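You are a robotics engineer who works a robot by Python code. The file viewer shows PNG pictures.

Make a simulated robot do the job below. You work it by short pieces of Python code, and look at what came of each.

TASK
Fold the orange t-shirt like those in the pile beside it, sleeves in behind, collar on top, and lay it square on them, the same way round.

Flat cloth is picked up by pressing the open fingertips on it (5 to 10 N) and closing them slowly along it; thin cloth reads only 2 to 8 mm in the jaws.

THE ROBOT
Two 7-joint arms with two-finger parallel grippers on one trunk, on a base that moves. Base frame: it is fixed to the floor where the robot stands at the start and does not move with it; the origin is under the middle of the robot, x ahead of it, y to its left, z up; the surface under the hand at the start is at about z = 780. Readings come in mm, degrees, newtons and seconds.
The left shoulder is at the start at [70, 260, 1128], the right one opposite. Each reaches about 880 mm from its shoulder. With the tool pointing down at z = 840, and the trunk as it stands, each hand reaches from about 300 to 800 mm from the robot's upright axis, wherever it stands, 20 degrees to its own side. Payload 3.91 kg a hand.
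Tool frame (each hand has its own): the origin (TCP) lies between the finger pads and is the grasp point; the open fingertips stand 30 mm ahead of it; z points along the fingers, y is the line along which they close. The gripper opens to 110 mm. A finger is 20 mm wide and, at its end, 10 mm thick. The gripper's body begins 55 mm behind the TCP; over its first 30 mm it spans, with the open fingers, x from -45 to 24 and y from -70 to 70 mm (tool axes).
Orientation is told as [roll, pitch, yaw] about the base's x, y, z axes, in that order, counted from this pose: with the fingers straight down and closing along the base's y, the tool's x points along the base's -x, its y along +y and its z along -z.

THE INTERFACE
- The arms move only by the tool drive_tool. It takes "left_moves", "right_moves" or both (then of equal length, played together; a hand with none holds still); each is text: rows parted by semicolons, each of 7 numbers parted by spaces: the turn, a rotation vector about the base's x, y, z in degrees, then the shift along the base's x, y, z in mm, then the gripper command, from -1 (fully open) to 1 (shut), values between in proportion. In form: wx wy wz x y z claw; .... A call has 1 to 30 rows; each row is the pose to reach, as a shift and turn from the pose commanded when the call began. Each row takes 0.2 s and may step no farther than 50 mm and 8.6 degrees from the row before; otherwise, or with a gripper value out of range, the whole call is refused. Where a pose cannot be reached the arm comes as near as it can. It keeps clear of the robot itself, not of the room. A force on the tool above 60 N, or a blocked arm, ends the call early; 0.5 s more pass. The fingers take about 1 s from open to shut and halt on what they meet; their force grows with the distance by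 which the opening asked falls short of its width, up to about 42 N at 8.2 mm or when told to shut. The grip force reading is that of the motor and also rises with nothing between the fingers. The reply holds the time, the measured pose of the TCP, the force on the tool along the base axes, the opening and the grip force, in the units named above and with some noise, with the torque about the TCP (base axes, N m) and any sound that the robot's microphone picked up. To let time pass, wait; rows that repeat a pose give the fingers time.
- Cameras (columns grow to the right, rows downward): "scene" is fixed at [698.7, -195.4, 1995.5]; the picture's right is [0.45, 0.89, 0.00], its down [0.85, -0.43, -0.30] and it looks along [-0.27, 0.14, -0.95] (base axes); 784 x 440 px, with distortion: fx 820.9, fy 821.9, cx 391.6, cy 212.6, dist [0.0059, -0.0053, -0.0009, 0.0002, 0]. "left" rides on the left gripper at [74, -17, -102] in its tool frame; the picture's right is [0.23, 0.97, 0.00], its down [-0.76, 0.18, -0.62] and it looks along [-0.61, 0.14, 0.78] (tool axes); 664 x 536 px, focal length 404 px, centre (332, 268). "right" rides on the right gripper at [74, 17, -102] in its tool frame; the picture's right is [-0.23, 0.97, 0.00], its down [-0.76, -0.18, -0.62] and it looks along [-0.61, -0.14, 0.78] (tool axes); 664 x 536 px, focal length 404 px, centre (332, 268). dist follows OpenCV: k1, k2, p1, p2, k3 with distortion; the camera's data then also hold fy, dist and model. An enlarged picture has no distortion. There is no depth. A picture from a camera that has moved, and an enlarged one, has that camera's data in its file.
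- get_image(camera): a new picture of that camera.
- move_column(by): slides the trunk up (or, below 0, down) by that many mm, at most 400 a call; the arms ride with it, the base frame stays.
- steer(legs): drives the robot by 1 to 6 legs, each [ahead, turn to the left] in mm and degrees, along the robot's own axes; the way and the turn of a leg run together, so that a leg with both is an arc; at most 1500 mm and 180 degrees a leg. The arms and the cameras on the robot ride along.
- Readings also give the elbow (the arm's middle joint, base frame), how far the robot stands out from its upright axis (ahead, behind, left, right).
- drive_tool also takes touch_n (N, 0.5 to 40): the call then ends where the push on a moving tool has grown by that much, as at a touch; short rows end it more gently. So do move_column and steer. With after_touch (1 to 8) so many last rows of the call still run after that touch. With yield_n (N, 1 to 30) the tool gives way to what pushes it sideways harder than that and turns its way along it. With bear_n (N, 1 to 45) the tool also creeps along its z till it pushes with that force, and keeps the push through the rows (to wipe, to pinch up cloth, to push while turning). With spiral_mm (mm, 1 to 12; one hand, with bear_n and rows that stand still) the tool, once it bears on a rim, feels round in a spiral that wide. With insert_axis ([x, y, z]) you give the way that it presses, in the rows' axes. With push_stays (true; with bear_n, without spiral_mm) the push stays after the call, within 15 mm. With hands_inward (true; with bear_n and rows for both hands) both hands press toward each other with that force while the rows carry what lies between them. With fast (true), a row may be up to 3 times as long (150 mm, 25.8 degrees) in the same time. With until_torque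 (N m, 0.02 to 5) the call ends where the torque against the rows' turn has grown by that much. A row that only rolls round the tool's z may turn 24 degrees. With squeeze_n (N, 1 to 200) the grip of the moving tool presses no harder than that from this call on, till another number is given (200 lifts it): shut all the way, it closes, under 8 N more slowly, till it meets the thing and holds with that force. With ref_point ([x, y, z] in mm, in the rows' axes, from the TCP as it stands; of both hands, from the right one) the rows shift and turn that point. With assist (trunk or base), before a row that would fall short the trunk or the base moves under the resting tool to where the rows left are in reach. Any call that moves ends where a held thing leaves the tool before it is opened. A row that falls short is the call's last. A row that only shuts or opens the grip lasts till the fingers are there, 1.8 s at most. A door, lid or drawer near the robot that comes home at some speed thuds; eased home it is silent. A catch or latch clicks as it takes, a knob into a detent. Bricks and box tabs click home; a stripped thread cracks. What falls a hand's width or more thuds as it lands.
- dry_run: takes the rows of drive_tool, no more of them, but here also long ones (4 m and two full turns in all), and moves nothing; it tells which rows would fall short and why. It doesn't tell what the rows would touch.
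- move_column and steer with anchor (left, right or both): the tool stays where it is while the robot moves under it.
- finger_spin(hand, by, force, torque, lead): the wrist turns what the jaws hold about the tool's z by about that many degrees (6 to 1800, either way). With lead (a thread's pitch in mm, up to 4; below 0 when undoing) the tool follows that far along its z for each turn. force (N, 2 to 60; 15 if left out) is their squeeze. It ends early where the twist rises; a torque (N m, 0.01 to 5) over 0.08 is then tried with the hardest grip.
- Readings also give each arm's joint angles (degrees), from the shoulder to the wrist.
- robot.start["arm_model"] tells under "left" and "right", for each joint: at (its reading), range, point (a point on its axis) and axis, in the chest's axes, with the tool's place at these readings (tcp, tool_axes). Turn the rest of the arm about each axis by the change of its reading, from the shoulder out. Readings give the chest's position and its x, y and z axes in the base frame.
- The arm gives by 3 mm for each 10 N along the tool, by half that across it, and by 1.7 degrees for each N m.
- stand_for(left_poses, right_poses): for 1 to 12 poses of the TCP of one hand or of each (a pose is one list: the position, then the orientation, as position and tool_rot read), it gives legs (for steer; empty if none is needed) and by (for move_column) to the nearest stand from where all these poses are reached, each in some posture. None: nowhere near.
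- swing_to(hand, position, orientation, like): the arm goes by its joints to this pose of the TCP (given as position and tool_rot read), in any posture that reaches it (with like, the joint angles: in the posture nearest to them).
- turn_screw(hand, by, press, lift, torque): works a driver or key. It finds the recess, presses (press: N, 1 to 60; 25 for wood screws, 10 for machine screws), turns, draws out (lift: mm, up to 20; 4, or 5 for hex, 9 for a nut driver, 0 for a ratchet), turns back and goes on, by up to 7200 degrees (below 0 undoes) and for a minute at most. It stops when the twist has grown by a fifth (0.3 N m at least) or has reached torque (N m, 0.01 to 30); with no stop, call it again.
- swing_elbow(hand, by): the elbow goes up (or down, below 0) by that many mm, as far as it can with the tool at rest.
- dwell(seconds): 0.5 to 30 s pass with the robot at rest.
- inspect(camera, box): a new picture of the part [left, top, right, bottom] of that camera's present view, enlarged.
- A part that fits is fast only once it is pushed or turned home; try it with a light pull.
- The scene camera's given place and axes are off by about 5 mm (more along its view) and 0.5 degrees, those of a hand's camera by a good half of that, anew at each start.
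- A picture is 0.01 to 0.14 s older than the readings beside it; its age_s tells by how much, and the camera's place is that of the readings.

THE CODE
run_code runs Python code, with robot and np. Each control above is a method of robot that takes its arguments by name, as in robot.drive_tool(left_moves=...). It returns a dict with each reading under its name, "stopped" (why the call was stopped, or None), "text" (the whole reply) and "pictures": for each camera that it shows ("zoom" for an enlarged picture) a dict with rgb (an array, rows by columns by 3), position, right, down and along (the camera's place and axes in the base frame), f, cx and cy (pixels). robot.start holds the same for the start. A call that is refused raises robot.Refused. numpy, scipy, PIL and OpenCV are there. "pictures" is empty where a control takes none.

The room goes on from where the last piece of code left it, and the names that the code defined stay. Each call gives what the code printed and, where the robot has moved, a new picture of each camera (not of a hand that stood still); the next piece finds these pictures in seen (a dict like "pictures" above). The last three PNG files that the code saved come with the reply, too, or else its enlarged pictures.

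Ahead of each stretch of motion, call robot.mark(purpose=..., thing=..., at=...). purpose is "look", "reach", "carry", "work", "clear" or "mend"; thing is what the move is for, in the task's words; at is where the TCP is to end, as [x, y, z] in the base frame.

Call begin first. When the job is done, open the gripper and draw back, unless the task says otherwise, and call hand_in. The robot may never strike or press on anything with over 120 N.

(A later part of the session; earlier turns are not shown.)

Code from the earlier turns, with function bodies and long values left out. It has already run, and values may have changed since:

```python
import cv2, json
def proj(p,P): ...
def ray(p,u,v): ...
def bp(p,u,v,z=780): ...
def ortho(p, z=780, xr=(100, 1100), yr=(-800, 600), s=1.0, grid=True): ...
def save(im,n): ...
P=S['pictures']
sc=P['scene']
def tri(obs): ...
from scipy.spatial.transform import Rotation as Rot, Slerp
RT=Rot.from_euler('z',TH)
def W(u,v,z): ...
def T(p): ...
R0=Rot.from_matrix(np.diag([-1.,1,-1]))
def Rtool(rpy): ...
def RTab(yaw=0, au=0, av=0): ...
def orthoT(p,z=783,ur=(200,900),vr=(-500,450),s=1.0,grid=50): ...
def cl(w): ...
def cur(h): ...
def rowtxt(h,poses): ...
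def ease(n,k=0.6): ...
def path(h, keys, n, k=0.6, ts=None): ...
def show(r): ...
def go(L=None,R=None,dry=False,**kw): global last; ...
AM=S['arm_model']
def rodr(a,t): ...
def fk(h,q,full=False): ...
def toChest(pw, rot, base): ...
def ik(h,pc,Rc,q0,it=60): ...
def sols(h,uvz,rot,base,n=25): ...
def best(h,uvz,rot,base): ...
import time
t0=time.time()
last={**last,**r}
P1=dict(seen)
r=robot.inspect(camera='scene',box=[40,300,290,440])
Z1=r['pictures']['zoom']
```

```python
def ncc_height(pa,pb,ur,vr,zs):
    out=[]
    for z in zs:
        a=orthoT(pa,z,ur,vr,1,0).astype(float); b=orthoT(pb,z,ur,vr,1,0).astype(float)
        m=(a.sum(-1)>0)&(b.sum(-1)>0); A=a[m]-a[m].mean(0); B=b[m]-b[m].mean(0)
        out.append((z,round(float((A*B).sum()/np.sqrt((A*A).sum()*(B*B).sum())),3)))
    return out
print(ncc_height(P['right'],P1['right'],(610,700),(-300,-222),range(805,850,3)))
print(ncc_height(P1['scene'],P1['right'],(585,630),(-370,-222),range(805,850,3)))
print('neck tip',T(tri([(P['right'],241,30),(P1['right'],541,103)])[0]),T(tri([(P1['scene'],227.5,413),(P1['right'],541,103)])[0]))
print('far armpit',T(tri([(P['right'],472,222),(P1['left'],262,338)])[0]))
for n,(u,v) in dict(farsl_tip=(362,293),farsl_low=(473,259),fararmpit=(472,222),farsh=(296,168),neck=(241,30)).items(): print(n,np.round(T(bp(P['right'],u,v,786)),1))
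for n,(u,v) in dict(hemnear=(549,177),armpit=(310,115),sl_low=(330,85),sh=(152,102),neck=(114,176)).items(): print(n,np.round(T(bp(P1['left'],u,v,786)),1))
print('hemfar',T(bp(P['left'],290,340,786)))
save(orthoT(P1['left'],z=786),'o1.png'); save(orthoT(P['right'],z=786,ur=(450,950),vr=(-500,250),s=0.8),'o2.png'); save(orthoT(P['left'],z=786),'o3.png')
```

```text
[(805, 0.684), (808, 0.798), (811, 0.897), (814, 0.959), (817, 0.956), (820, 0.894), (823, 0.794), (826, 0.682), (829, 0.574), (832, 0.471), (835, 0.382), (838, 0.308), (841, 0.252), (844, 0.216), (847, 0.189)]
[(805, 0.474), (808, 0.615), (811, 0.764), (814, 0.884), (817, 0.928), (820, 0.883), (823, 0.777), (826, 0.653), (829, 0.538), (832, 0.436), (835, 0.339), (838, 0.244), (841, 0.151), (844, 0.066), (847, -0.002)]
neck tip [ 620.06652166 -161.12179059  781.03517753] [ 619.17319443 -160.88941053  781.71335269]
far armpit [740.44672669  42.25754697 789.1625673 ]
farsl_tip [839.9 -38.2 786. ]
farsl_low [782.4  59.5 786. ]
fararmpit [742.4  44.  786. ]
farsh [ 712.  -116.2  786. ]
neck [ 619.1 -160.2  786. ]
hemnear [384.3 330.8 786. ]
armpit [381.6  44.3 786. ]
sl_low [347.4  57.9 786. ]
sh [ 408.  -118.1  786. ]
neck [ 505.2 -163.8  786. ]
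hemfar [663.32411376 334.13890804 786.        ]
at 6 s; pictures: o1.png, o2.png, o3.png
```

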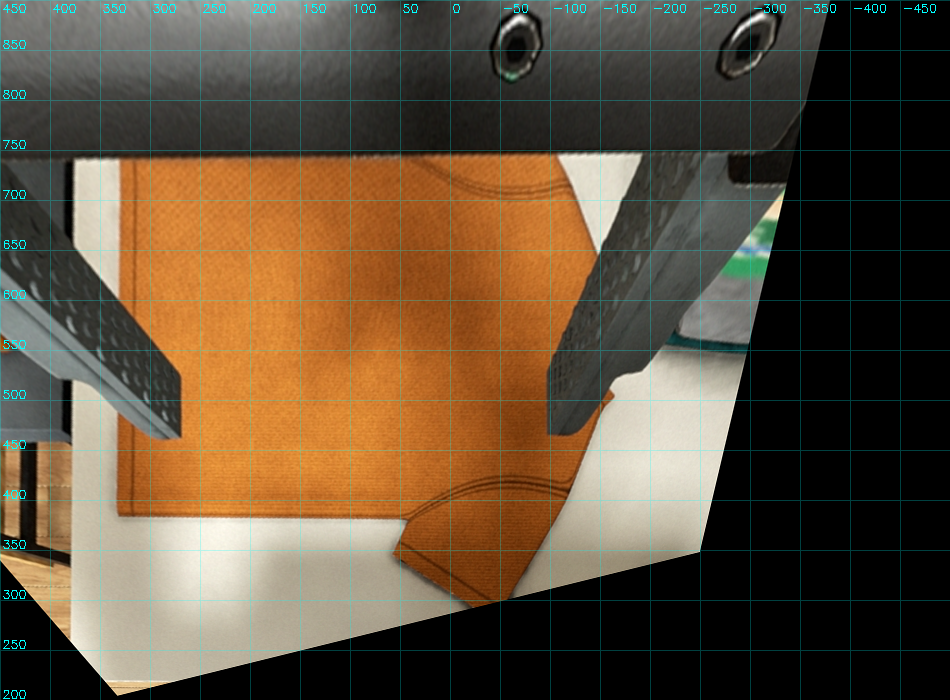

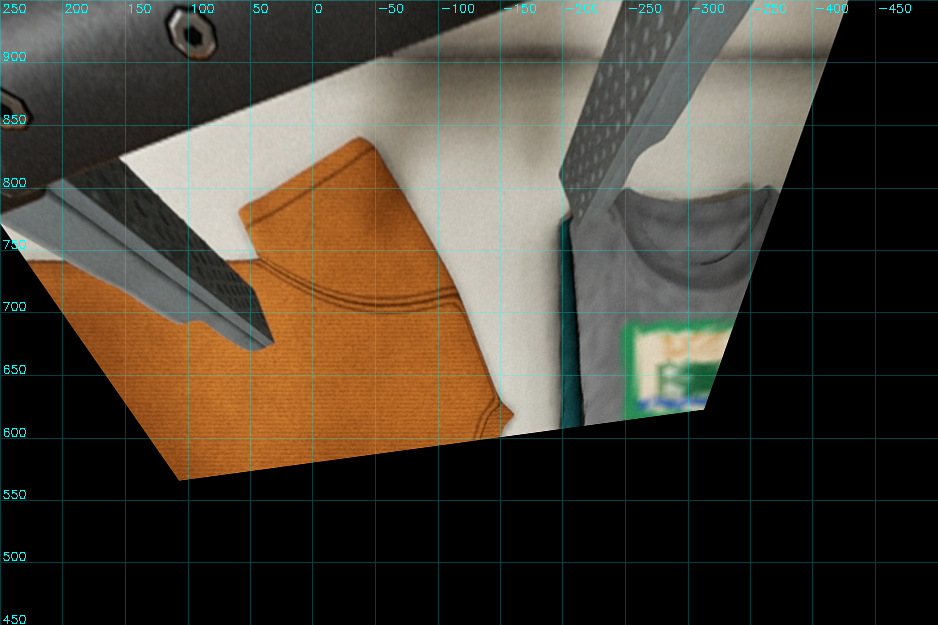

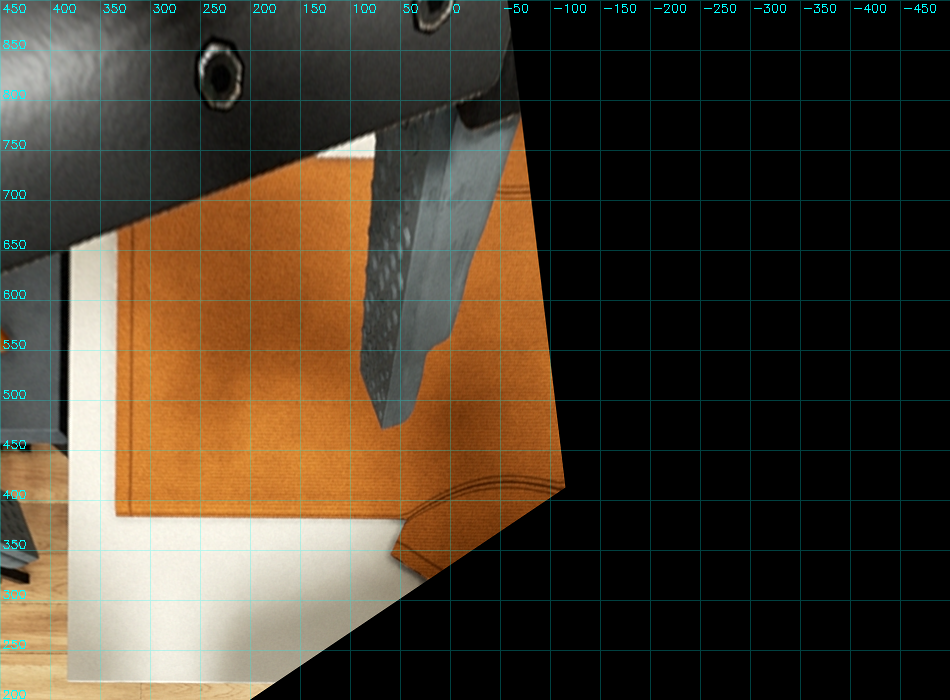

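```python
def best2(h,uvz,rot,base,q7s=(-100,100),n=6):
    pc,Rc=toChest(W(*uvz),rot,base); rg=np.array(AM[h]['range']); out=[]
    starts=[[95,20,-100,90,-75,5],[95,20,-120,90,-55,5],[110,20,-140,90,-40,20],[60,30,-60,90,-60,-40],[40,20,-20,90,0,-60],[130,20,-140,90,-20,40]][:n]
    for s in starts:
        for q7 in q7s:
            q,e=ik(h,pc,Rc,s+[q7],40)
            m=np.minimum(q-rg[:,0],rg[:,1]-q)
            out.append((m.min() if e<1 else -e,q))
    return max(out,key=lambda x:x[0])
B=(0,0,0.85,1128)
# av>0: fingers point back toward the robot; av<0: fingers point ahead
print(RTab(0,0,30).apply([0,0,-1]),T(RTab(0,0,30).apply([0,0,-1])))
for h,uvz,avs in (('left',(395,305,810),(0,-20,-40)),('right',(310,-15,810),(0,-20,-40)),('left',(530,305,815),(0,20,40)),('right',(615,-15,815),(0,20,40))):
    for yaw in (0,180):
        for av in avs:
            m,q=best2(h,uvz,RTab(yaw,0,av),B); print(h,uvz,yaw,av,int(m),np.round(q),np.round(fk(h,q,True)[2][3]))
```

```text
[-0.46725772  0.17796131 -0.8660254 ] [-5.00000000e-01  4.93038701e-18 -8.66025404e-01]
left (395, 305, 810) 0 0 2 [  90.   48. -103.  129.  -80.   -8.  169.] [345. 521.  -7.]
left (395, 305, 810) 0 -20 -7 [ 111.   41. -145.  140.  -45.  -37.  170.] [355. 496.  85.]
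left (395, 305, 810) 0 -40 -16 [   0.  -21.   24.  142.    6. -100.  -38.] [ 101.  136. -357.]
left (395, 305, 810) 180 0 14 [  99.   46. -117.  129.  -70.   -7.  -11.] [352. 512.  32.]
left (395, 305, 810) 180 -20 3 [ 110.   39. -143.  140.  -50.  -38.   -4.] [365. 484.  83.]
left (395, 305, 810) 180 -40 -16 [   0.  -21.   24.  142.    6. -100.  142.] [ 101.  136. -357.]
right (310, -15, 810) 0 0 14 [ 104.   -9. -118.  127.  -58.   -6. -138.] [ 432. -174.   74.]
right (310, -15, 810) 0 -20 -1 [  99.  -21. -115.  135.  -82.  -22. -112.] [411. -98.  41.]
right (310, -15, 810) 0 -40 -27 [ -13.  -21.  -21.  142.  -82. -113.   79.] [  17. -114. -346.]
right (310, -15, 810) 180 0 13 [ 105.   -9. -118.  127.  -57.   -6.   42.] [ 431. -172.   79.]
right (310, -15, 810) 180 -20 -1 [  99.  -21. -115.  135.  -82.  -22.   68.] [411. -98.  41.]
right (310, -15, 810) 180 -40 -27 [ -13.  -21.  -21.  142.  -82. -113. -101.] [  17. -114. -346.]
left (530, 305, 815) 0 0 15 [  99.   36. -116.   97.  -69.    4.  149.] [389. 463.  36.]
left (530, 305, 815) 0 20 7 [ 105.   21. -139.   79.  -61.   38.  143.] [425. 376.  69.]
left (530, 305, 815) 0 40 -18 [  96.   10. -145.   55.  -82.   58.  117.] [446. 308.  14.]
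left (530, 305, 815) 180 0 20 [ 102.   35. -122.   98.  -64.    6.  -29.] [391. 456.  53.]
left (530, 305, 815) 180 20 14 [ 102.   23. -132.   77.  -69.   34.  -41.] [424. 386.  52.]
left (530, 305, 815) 180 40 -18 [  96.   10. -145.   55.  -82.   58.  -63.] [446. 308.  14.]
right (615, -15, 815) 0 0 10 [  98.   -9. -127.   57.  -60.   27.  161.] [ 438. -176.   34.]
right (615, -15, 815) 0 20 2 [  68.  -18.   16.   18.  -47. -113.   63.] [ 417. -149. -107.]
right (615, -15, 815) 0 40 -35 [  67.  -20.    6.   20.   -0. -113.   22.] [ 409. -131. -112.]
right (615, -15, 815) 180 0 14 [  97.   -9. -124.   55.  -64.   25.  -21.] [ 439. -177.   27.]
right (615, -15, 815) 180 20 2 [  69.  -18.   16.   17.  -48. -112. -116.] [ 419. -151. -103.]
right (615, -15, 815) 180 40 -34 [  67.  -20.    7.   19.   -0. -113. -158.] [ 410. -132. -108.]
at 6 s; pictures: none, as the robot has not moved
```

```python
c50=cl(50)
def reach(h,keys,n,ts,k=0.5): return path(h,keys,n,k,ts)
Lp=reach('left',[(W(385,200,1010),RTab(90),-0.6),(W(395,290,880),RTab(165),c50),(W(395,296,826),RTab(180),c50)],28,[0,0.46,0.85,1])
Rp=reach('right',[(W(440,-160,960),RTab(90),-0.6),(W(322,-35,875),RTab(165),c50),(W(316,-28,826),RTab(180),c50)],28,[0,0.46,0.85,1])
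def steps(h,Pp):
    p,r=cur(h); m=[0,0]
    for q in Pp:
        m=[max(m[0],np.linalg.norm(q[0]-p)),max(m[1],np.degrees((q[1]*r.inv()).magnitude()))]; p,r=q[0],q[1]
    return np.round(m,1)
print(steps('left',Lp),steps('right',Rp))
go(Lp,Rp,dry=True);
```

```text
[19.8  8.8] [26.5  8.8]
every row is in reach
at 6 s; pictures: scene
```

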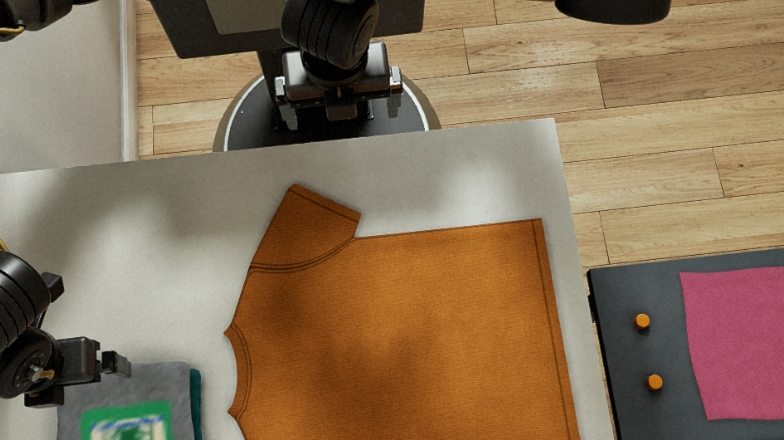

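```python
def curbase():
    c=T(last['chest position']); return (c[0],c[1],last['robot x, y, heading'][2]+20.85,c[2])
def sim(h,Pp,base=None,q=None,every=1,pr=True):
    base=base or curbase(); q=np.array(last[h+'_joint angles']) if q is None else q; out=[]
    for i,(p,r,c) in enumerate(Pp):
        pc,Rc=toChest(p,r,base); q,e=ik(h,pc,Rc,q); el=fk(h,q,True)[2][3]
        el=Rot.from_euler('z',base[2],degrees=True).apply(el)+[base[0],base[1],base[3]]
        out.append((e,q,el))
        if pr and (i%every==0 or i==len(Pp)-1): print(h,i,round(e),np.round(q),np.round(el))
    return out
Lp=path('left',[(W(385,200,1010),RTab(90),-0.6),(W(395,290,880),RTab(160),c50),(W(395,296,826),RTab(180),c50)],28,0.35,[0,0.47,0.85,1])
Rp=path('right',[(W(450,-140,960),RTab(90),-0.6),(W(325,-33,875),RTab(160),c50),(W(316,-28,826),RTab(180),c50)],28,0.35,[0,0.47,0.85,1])
print(steps('left',Lp),steps('right',Rp))
o=sim('right',Rp,every=4)
if min(x[2][1] for x in o)>-440:
    robot.mark(purpose='reach',thing='orange t-shirt, near sleeve and hem corner',at=[float(x) for x in W(316,-28,826)])
    r=go(Lp,Rp)
```

```text
[19.   8.1] [24.5  8.1]
right 0 0 [ 124.   32. -127.   93.  -72.   28.  142.] [ 363. -433. 1301.]
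right 4 0 [ 125.   30. -125.  102.  -68.   26.  131.] [ 365. -419. 1311.]
right 8 0 [ 125.   26. -122.  111.  -64.   24.  117.] [ 373. -395. 1319.]
right 12 0 [ 125.   20. -120.  120.  -60.   20.  100.] [ 385. -356. 1323.]
right 16 0 [ 122.   10. -116.  128.  -56.   14.   86.] [ 401. -293. 1317.]
right 20 0 [ 118.   -1. -114.  132.  -54.    6.   71.] [ 414. -219. 1292.]
right 24 0 [ 113.   -6. -117.  131.  -54.   -1.   53.] [ 423. -188. 1258.]
right 27 0 [ 109.   -8. -119.  130.  -54.   -4.   42.] [ 429. -177. 1233.]
t 11.9 stopped None
left uvz [394.7 296.2 825.5] rpyT [-1.000e-01  0.000e+00  1.799e+02] F [-0.   0.1  0.1] w 49.9 g 0.0 q [104.5, 43.3, -121.3, 130.5, -67.1, -5.4, -7.6] elb [ 351.  505. 1186.]
right uvz [315.4 -27.4 826.1] rpyT [ 1.0e-01 -1.0e-01 -1.8e+02] F [-0.1 -0.1  0. ] w 49.6 g 0.1 q [108.2, -7.5, -118.9, 129.5, -54.5, -4.1, 41.6] elb [ 431. -178. 1230.]
at 12 s; pictures: scene, right, left
```

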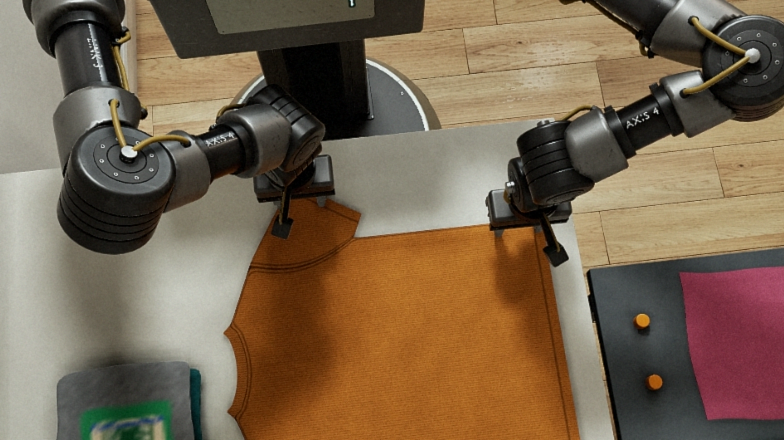

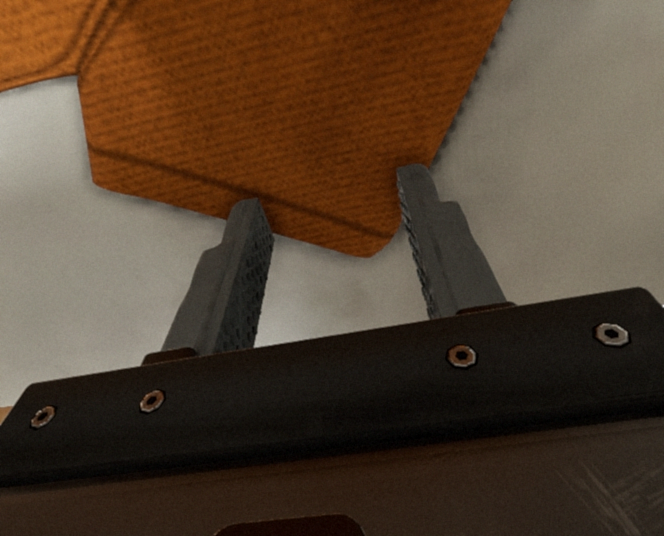

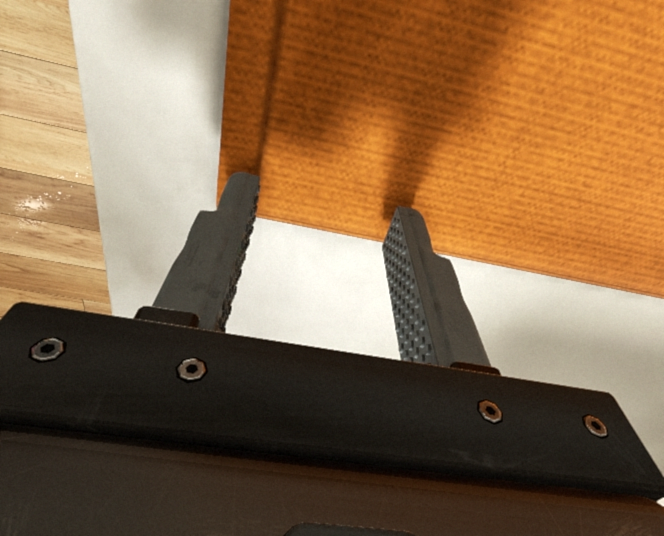

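```python
def foot(im,h,z,ur,vr,s,w=None,pos=None,rot=None):
    p,r=cur(h); p=p if pos is None else pos; r=r if rot is None else rot; w=last[h+'_grip_width'] if w is None else w
    for sg in (1,-1):
        pts=[T(p+(r*R0).apply([x,sg*y,30])) for x,y in ((-10,w/2),(10,w/2),(10,w/2+10),(-10,w/2+10))]
        cv2.polylines(im,[np.int32([[(vr[1]-q[1])/s,(ur[1]-q[0])/s] for q in pts])],True,(0,0,255),1)
    return im
def near(h,z=784,half=90,s=0.35,pic=None):
    c=T(cur(h)[0]); ur=(c[0]-half,c[0]+half); vr=(c[1]-half,c[1]+half)
    return foot(orthoT(pic or seen[h],z,ur,vr,s,20),h,z,ur,vr,s)
save(np.hstack([near('left'),near('right')]),'o1.png')
```

```text
at 12 s; pictures: o1.png
```

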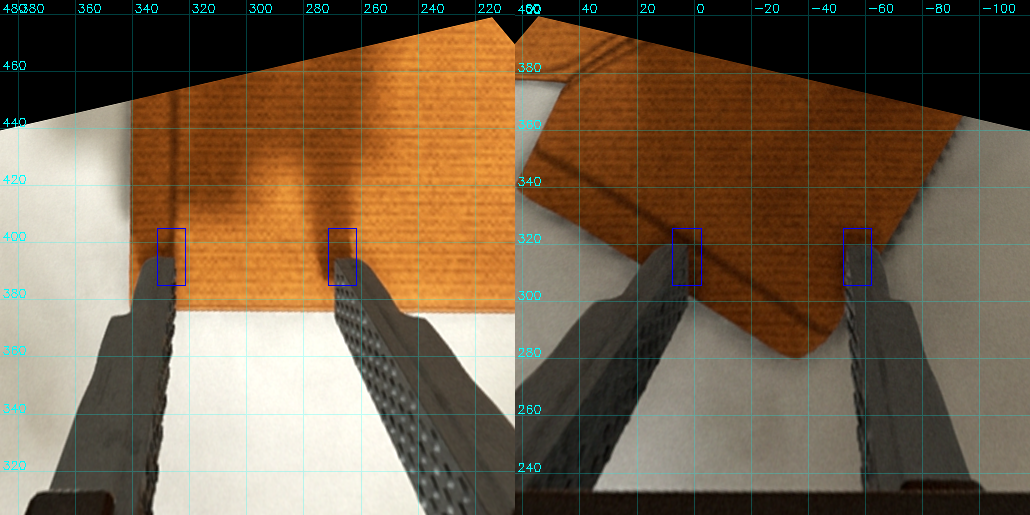

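```python
Lp=path('left',[(W(393,299,820),RTab(180),c50)],2,0); Lp+= [Lp[-1]]*4
Rp=path('right',[(W(316,-27,820),RTab(180),c50)],2,0); Rp+= [Rp[-1]]*4
robot.mark(purpose='reach',thing='orange t-shirt, near sleeve and hem corner',at=[float(x) for x in W(316,-27,812)])
r=go(Lp,Rp,bear_n=7,push_stays=True); print(r['text'][-500:])
```

```text
t 13.4 stopped None
left uvz [393.2 299.  812.3] rpyT [ -0.2   0.2 179.8] F [-0.2  1.2  9.3] w 49.9 g 0.0 q [102.4, 43.6, -121.8, 129.6, -66.5, -7.6, -9.0] elb [ 351.  507. 1175.]
right uvz [316.1 -27.4 812.4] rpyT [  -0.2    0.  -180. ] F [ 0.8 -0.5  6.6] w 49.6 g 0.0 q [106.1, -7.7, -120.3, 128.4, -54.5, -6.2, 40.5] elb [ 433. -177. 1216.]
0
right_joint angles: [106.1, -7.7, -120.3, 128.4, -54.5, -6.2, 40.5]
right_elbow: [342.0, -320.0, 1216.0]
left joints allow a turn about the tool's z of: [160.0, -180.0]
right joints allow a turn about the tool's z of: [130.0, -210.0]
trunk travel left (down, up): [-638.0, 302.0]
robot x, y, heading: [0.7, 0.3, -20.0]
stands out: [510.0, 280.0, 580.0, 320.0]
chest position: [-0.9, 0.1, 1128.4]
chest axes: [[0.9393, -0.3432, 0.0009], [0.3432, 0.9393, 0.0003], [-0.0009, 0.0, 1.0]]
stops so far: 1
at 13 s; pictures: scene, right, left
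```

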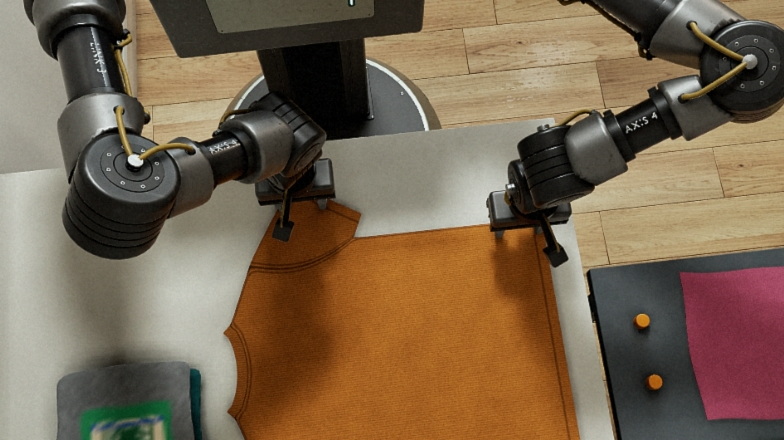

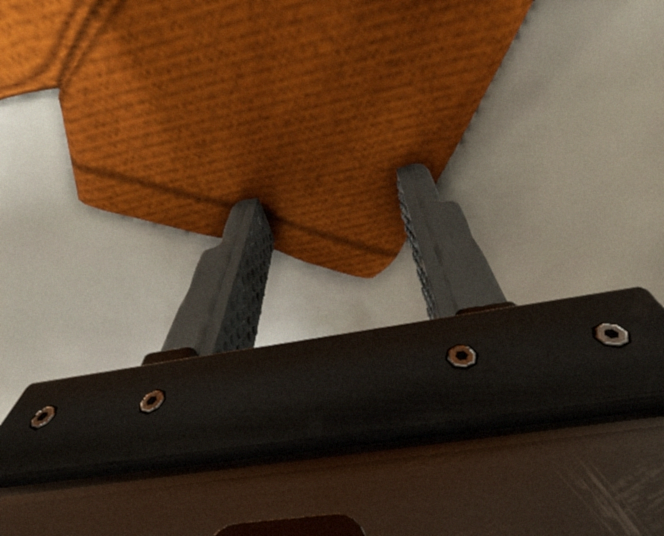

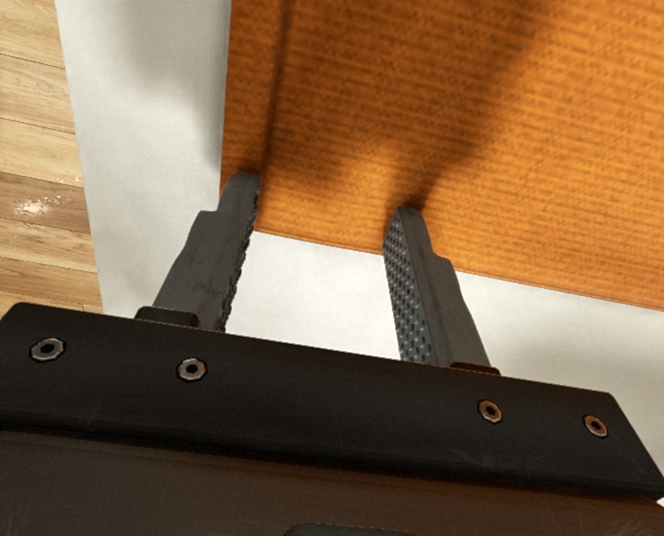

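```python
def pinch_rows(h,w0,shift,n=9):
    p,r=cur(h); ws=list(np.linspace(w0,0,n+1)[1:]); sh=RT.apply(shift)
    o=[(p+sh*(1-w/w0),r,cl(w)) for w in ws]
    return o+[o[-1]]*2
robot.mark(purpose='reach',thing='orange t-shirt, near sleeve and hem corner',at=[float(x) for x in W(316,-27,812)])
r=go(pinch_rows('left',50,[0,-16,0]),pinch_rows('right',50,[0,3,0]),bear_n=7)
```

```text
t 16.1 stopped None
left uvz [392.9 283.3 812.4] rpyT [-1.0e-01  4.0e-01 -1.8e+02] F [-0.   1.7  7.5] w 3.2 g 42.2 q [101.8, 41.1, -120.8, 130.2, -66.6, -8.0, -5.6] elb [ 363.  494. 1175.]
right uvz [315.9 -23.9 812.5] rpyT [  -0.4    0.2 -179.8] F [-0.9 -0.1  6.5] w 4.1 g 42.0 q [106.1, -8.1, -120.1, 128.2, -54.6, -6.3, 40.7] elb [ 433. -174. 1216.]
at 16 s; pictures: scene, right, left
```

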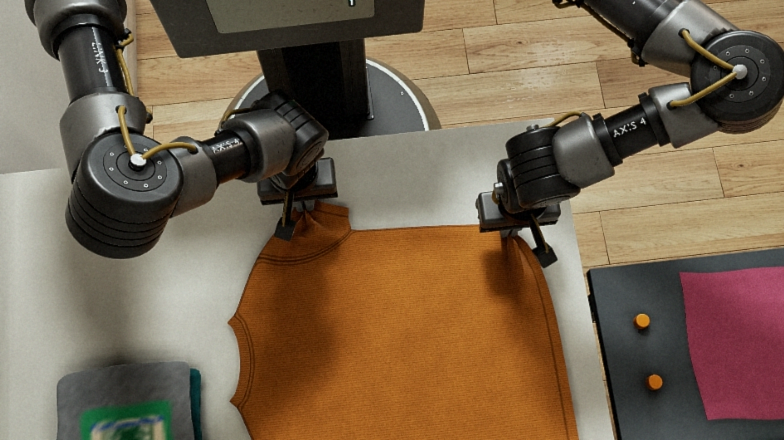

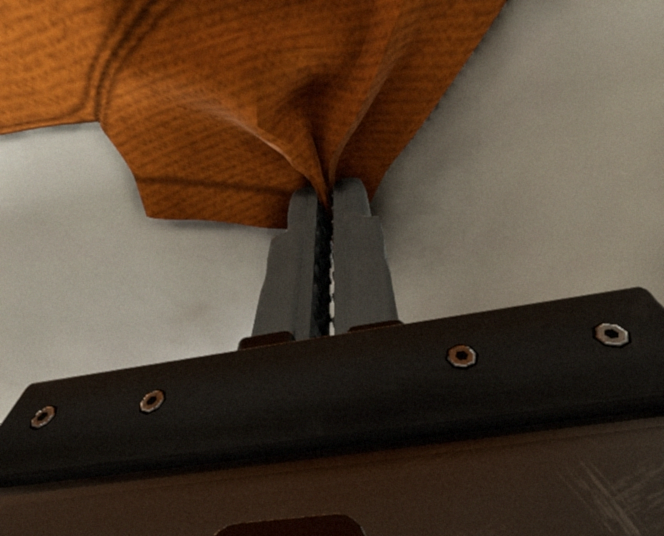

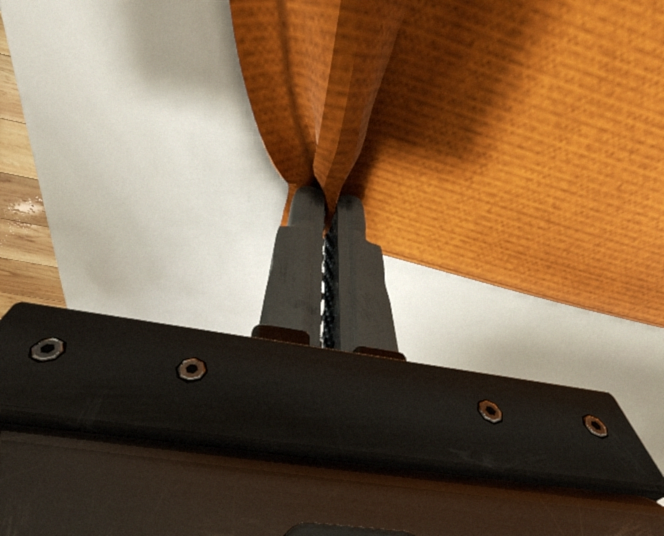

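```python
save(orthoT(seen['scene'],z=788,ur=(220,740),vr=(-260,400),s=0.65),'o1.png')
save(orthoT(P1['scene'],z=788,ur=(220,740),vr=(-260,400),s=0.65),'o2.png')
```

```text
at 16 s; pictures: o1.png, o2.png
```

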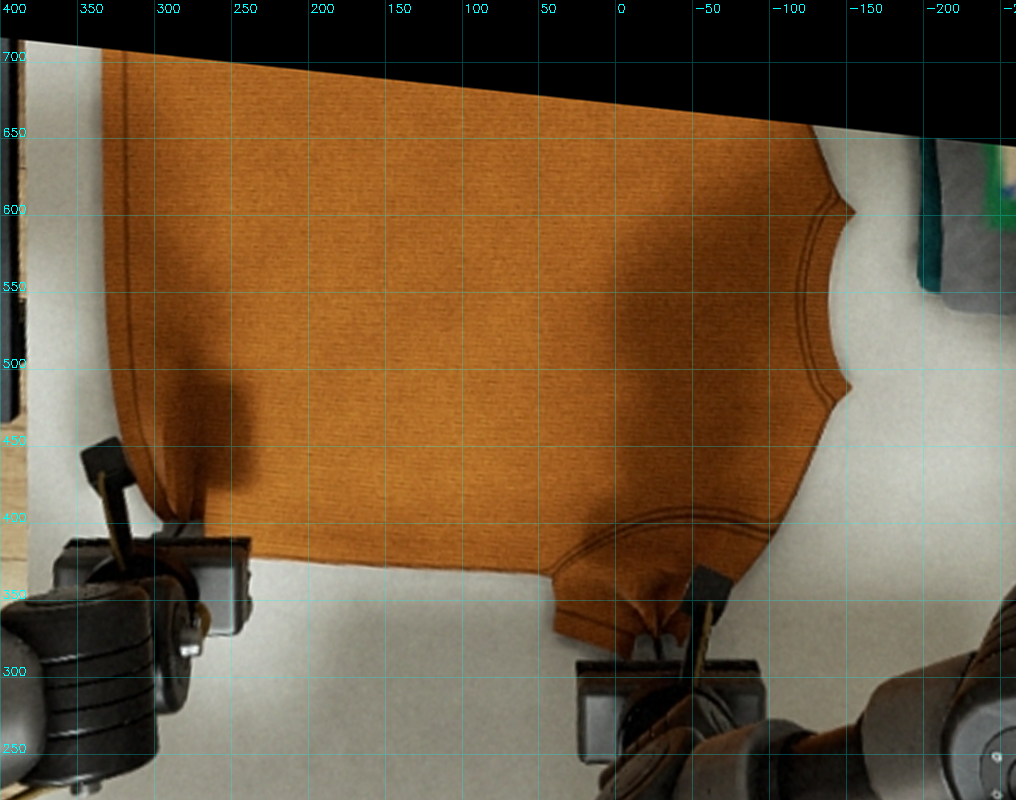

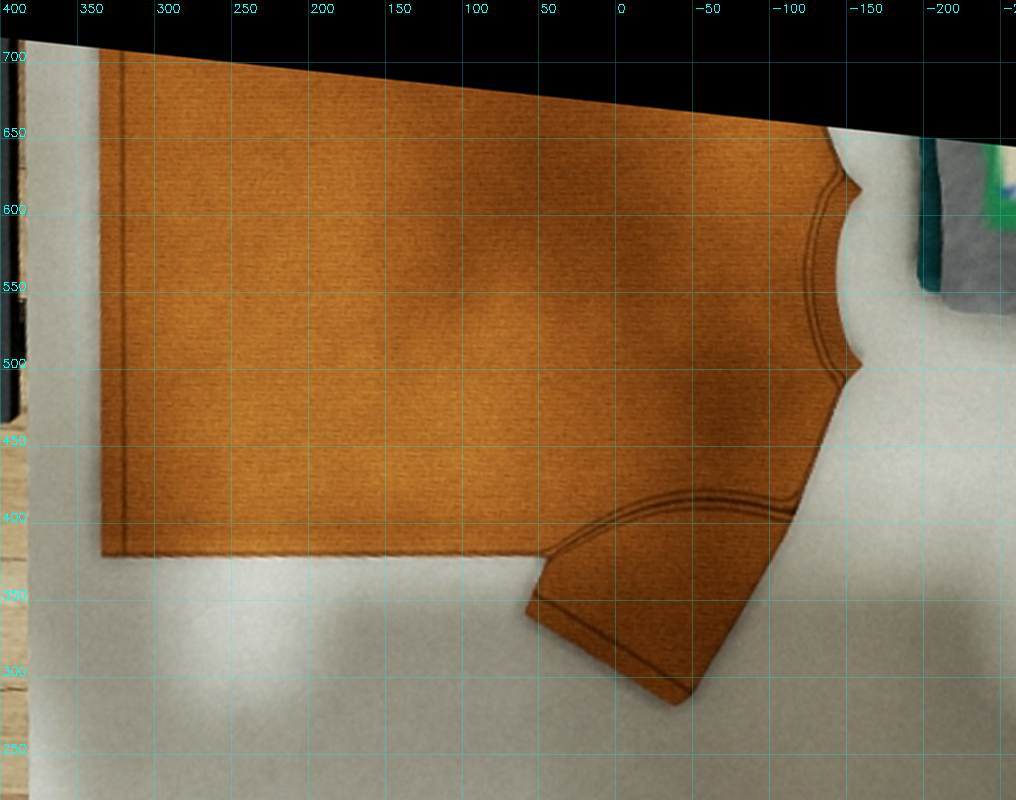

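```python
def tip(h):
    p,r=cur(h); return T(p+r.apply([0,0,-30]))
def tcp_for(tp,r): return W(*tp)-r.apply([0,0,-30])
def arc(h,end,H,r_end,n,c=1,k=0.4,r_from=0.25):
    t0=tip(h); r0=cur(h)[1]; sl=Slerp([0,1],Rot.concatenate([r0,r_end])); out=[]; end=np.array(end,float)
    for t in ease(n,k):
        th=np.pi*t; s=0.5*(1-np.cos(th))*0.75+0.25*t
        q=t0+(end-t0)*s; q[2]+=H*np.sin(th)
        r=sl(float(np.clip((t-r_from)/(1-r_from),0,1))); out.append((tcp_for(q,r),r,c))
    return out
Lp=arc('left',(522,281,803),52,RTab(180,0,20),22)
Rp=arc('right',(572,-30,805),108,RTab(180,0,18),22)
print(steps('left',Lp),steps('right',Rp))
d=go(Lp,Rp,dry=True)
if 'every row' in d['text']:
    robot.mark(purpose='work',thing='orange t-shirt, fold near side in',at=[float(x) for x in Rp[-1][0]])
    r=go(Lp,Rp)
    save(orthoT(seen['scene'] if 0 else r['pictures']['scene'],z=788,ur=(220,740),vr=(-260,400),s=0.65),'o1.png')
```

```text
[11.3  1.5] [21.3  1.4]
every row is in reach
t 21.2 stopped None
left uvz [532.7 280.9 828.4] rpyT [ 1.00e-01 -2.04e+01 -1.80e+02] F [-0.1 -0.7  0. ] w 3.2 g 42.4 q [100.9, 21.5, -126.6, 76.0, -74.3, 33.7, -41.0] elb [ 423.  382. 1178.]
right uvz [581.5 -30.1 831.1] rpyT [  0.3 -17.8 180. ] F [-0.5  0.7  0.5] w 4.1 g 42.2 q [99.6, -13.9, -140.6, 49.1, -59.7, 56.4, -22.8] elb [ 434. -144. 1165.]
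Traceback (most recent call last):
  File "code17", line 19, in <module>
    save(orthoT(seen['scene'] if 0 else r['pictures']['scene'],z=788,ur=(220,740),vr=(-260,400),s=0.65),'o1.png')
                                        ~~~~~~~~~~~~~^^^^^^^^^
KeyError: 'scene'
at 21 s; pictures: scene, right, left
```

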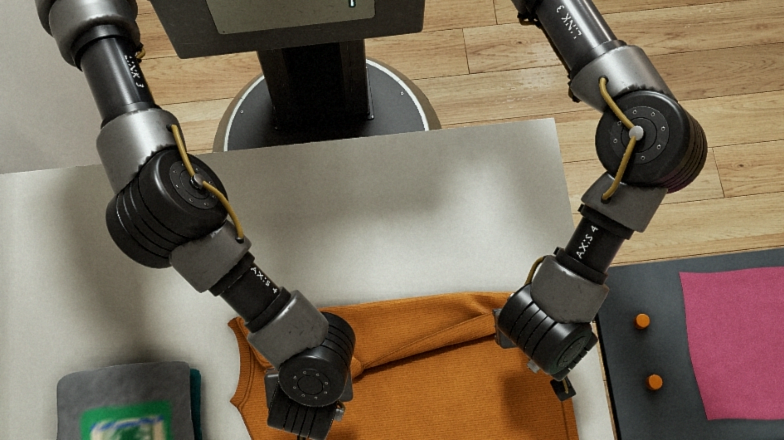

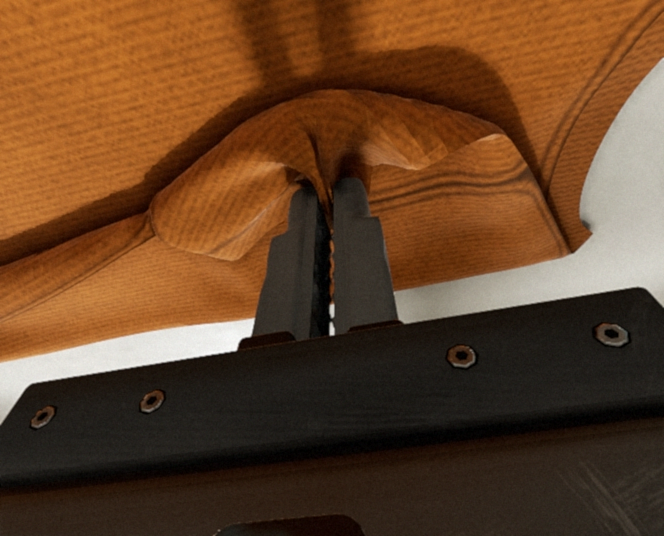

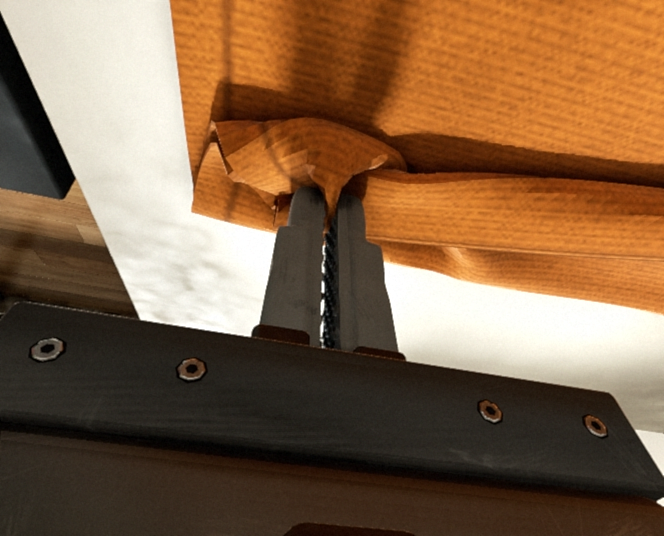

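```python
def sview(n='o1.png',z=790,ur=(380,740),vr=(-220,400),s=0.6): save(orthoT(seen['scene'],z=z,ur=ur,vr=vr,s=s),n)
sview()
r=robot.inspect(camera='scene',box=[320,260,540,400]); save(r['pictures']['zoom']['rgb'],'z1.png')
save(np.hstack([near('left',792,130,0.5),near('right',792,130,0.5)]),'o2.png')
```

```text
at 21 s; pictures: o1.png, z1.png, o2.png
```

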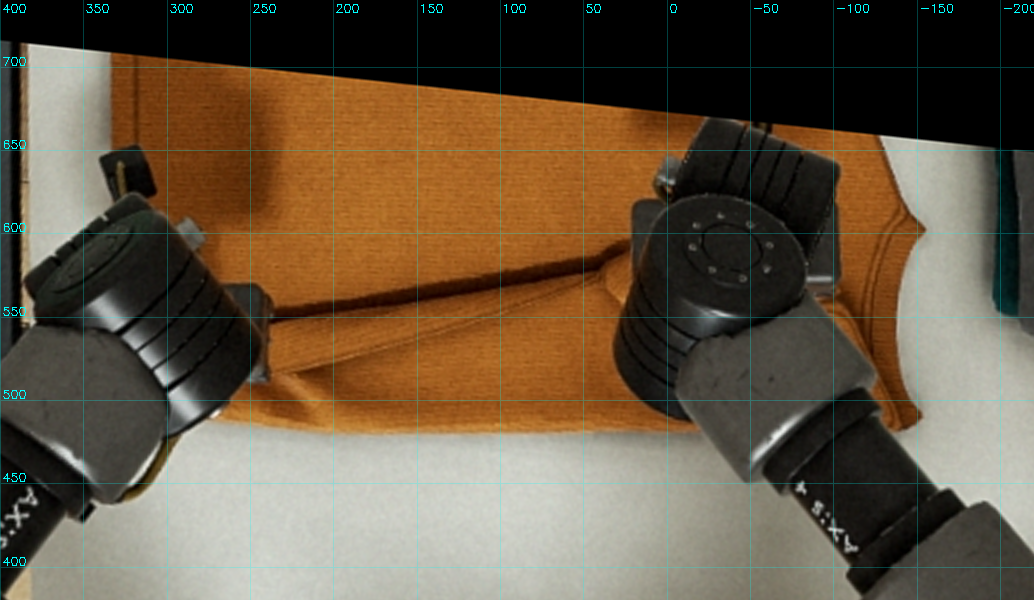

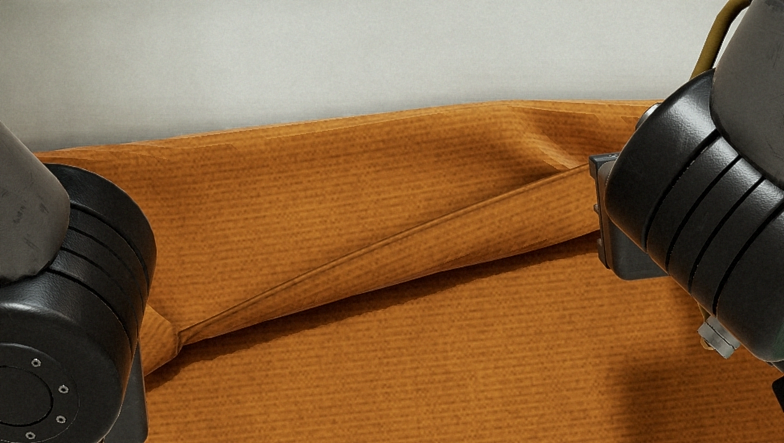

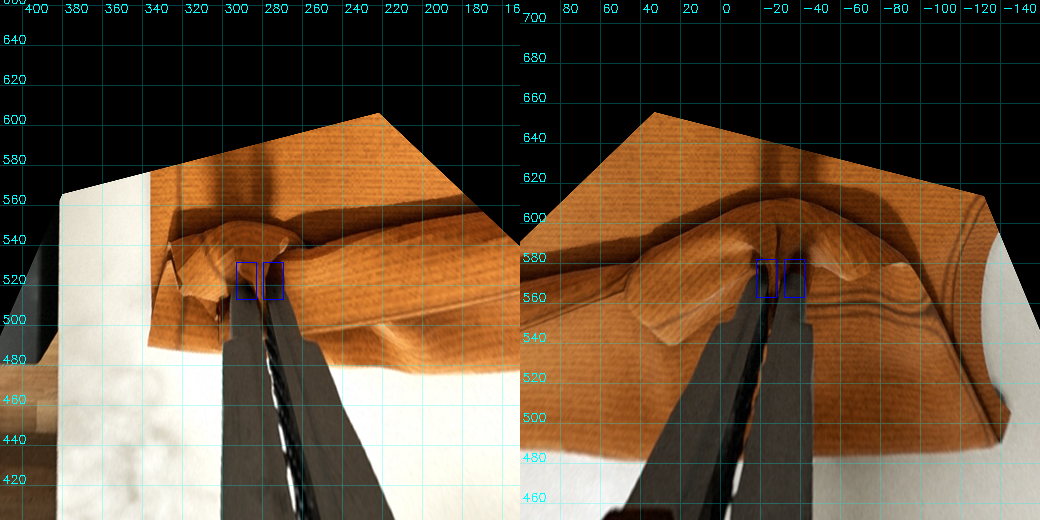

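```python
def tpath(h,keys,n,k=0.5,ts=None):
    return path(h,[(tcp_for(tp,r),r,c) for tp,r,c in keys],n,k,ts)
Lp=tpath('left',[((502,283,820),RTab(180,0,24),1),((492,284,824),RTab(180,0,27),1)],9)
Rp=tpath('right',[((545,-28,828),RTab(180,0,22),1),((524,-26,836),RTab(180,0,25),1)],9)
d=go(Lp,Rp,dry=True)
if 'every row' in d['text']:
    robot.mark(purpose='work',thing='orange t-shirt, fold near side in',at=[float(x) for x in Rp[-1][0]])
    r=go(Lp,Rp)
    seen.update({k:robot.get_image(camera=k)['pictures'][k] for k in ('scene','left','right')})
    sview(); save(np.hstack([near('left',792,130,0.5),near('right',792,130,0.5)]),'o2.png')
```

```text
every row is in reach
t 23.5 stopped None
left uvz [505.  283.6 851.4] rpyT [-1.000e-01 -2.670e+01 -1.798e+02] F [ 0.  -0.3 -0.6] w 3.2 g 42.0 q [104.6, 21.0, -130.7, 79.7, -75.4, 41.2, -40.5] elb [ 420.  380. 1199.]
right uvz [537.2 -25.9 863.2] rpyT [  0.4 -25.3 180. ] F [-0.2  0.6  0.2] w 4.1 g 41.6 q [103.7, -11.8, -135.4, 57.9, -64.5, 59.7, -21.8] elb [ 433. -156. 1193.]
at 24 s; pictures: scene, right, left, o1.png, o2.png
```

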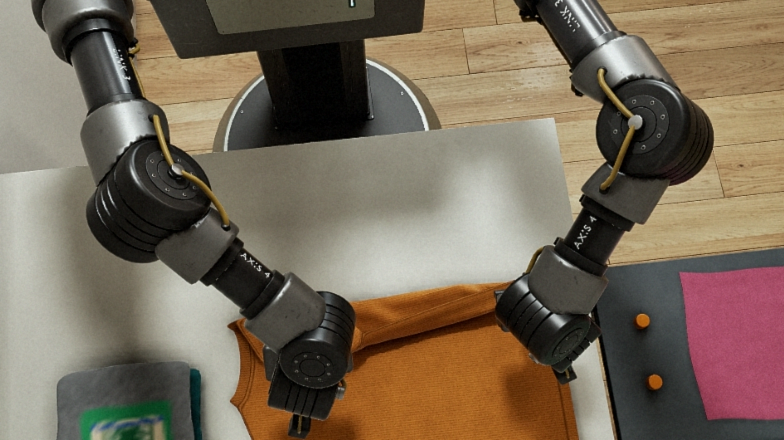

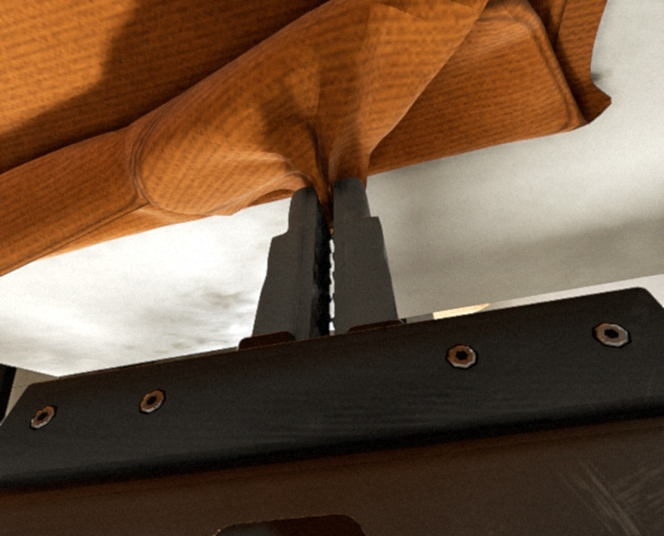

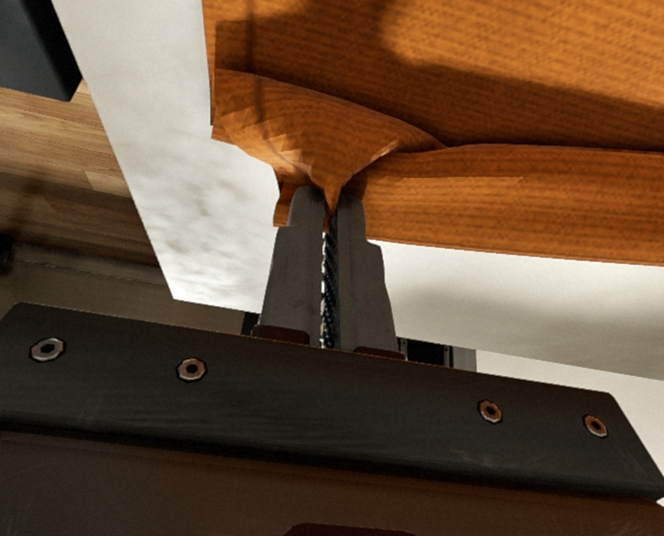

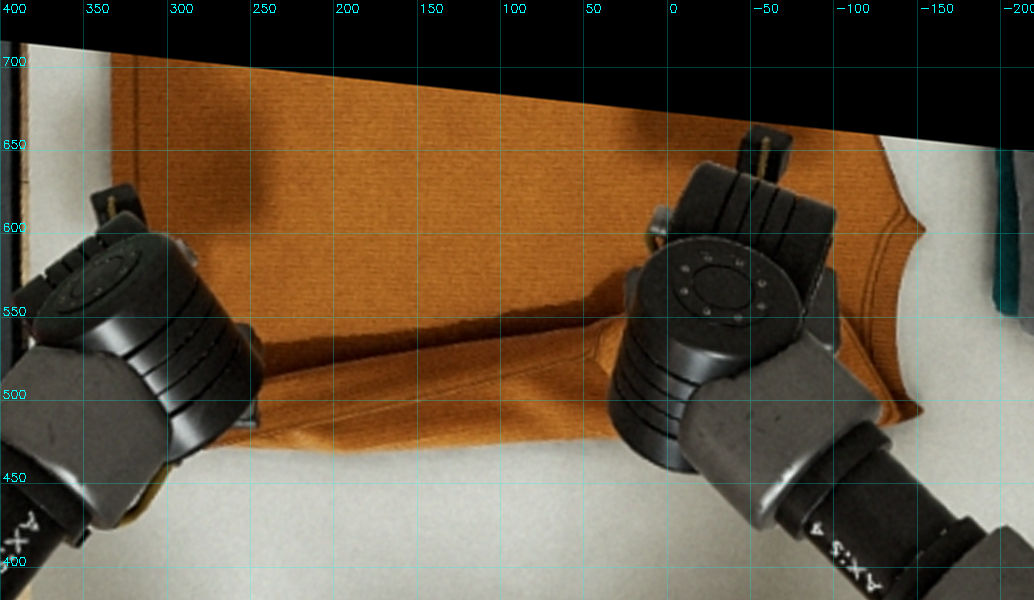

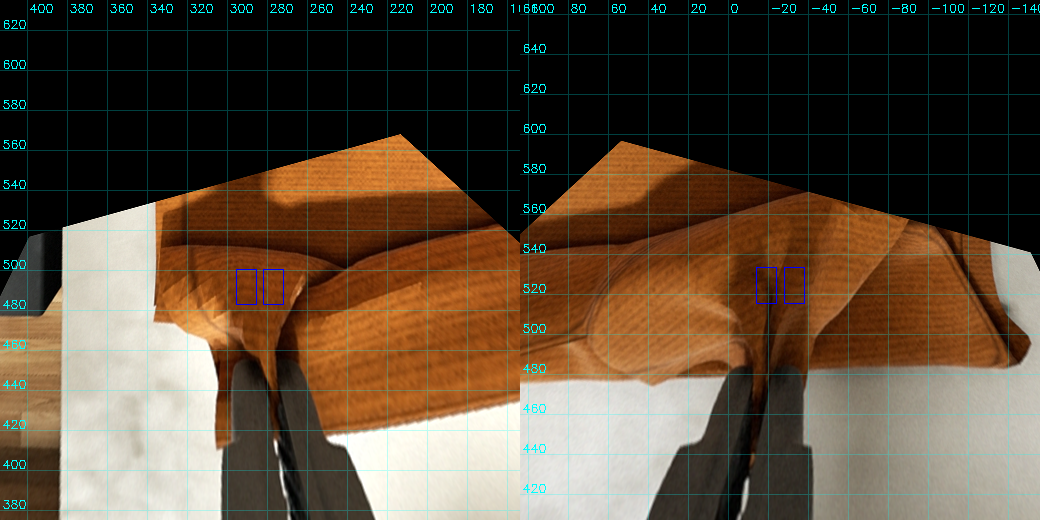

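```python
def look(*cams):
    for k in cams or ('scene','left','right'): seen[k]=robot.get_image(camera=k)['pictures'][k]
Lp=tpath('left',[((474,284,842),RTab(180,0,27),1),((464,284,848),RTab(180,0,27),1)],10)
Rp=tpath('right',[((490,-26,885),RTab(180,0,27),1),((458,-26,905),RTab(180,0,27),1)],10)
d=go(Lp,Rp,dry=True)
if 'every row' in d['text']:
    robot.mark(purpose='mend',thing='orange t-shirt, near side fold',at=[float(x) for x in Rp[-1][0]])
    r=go(Lp,Rp); look(); sview()
```

```text
every row is in reach
t 26.1 stopped None
left uvz [478.  284.3 874. ] rpyT [  0.4 -27.3 179.5] F [-0.1 -0.3 -0.4] w 3.2 g 42.3 q [109.2, 24.2, -131.2, 89.7, -72.6, 41.4, -34.9] elb [ 406.  400. 1225.]
right uvz [471.7 -26.1 931.9] rpyT [ -0.3 -27.3 180. ] F [-0.4  0.3  0. ] w 4.1 g 41.7 q [110.6, -1.5, -118.2, 80.2, -69.6, 52.1, -10.0] elb [ 431. -217. 1247.]
at 26 s; pictures: scene, right, left, o1.png
```

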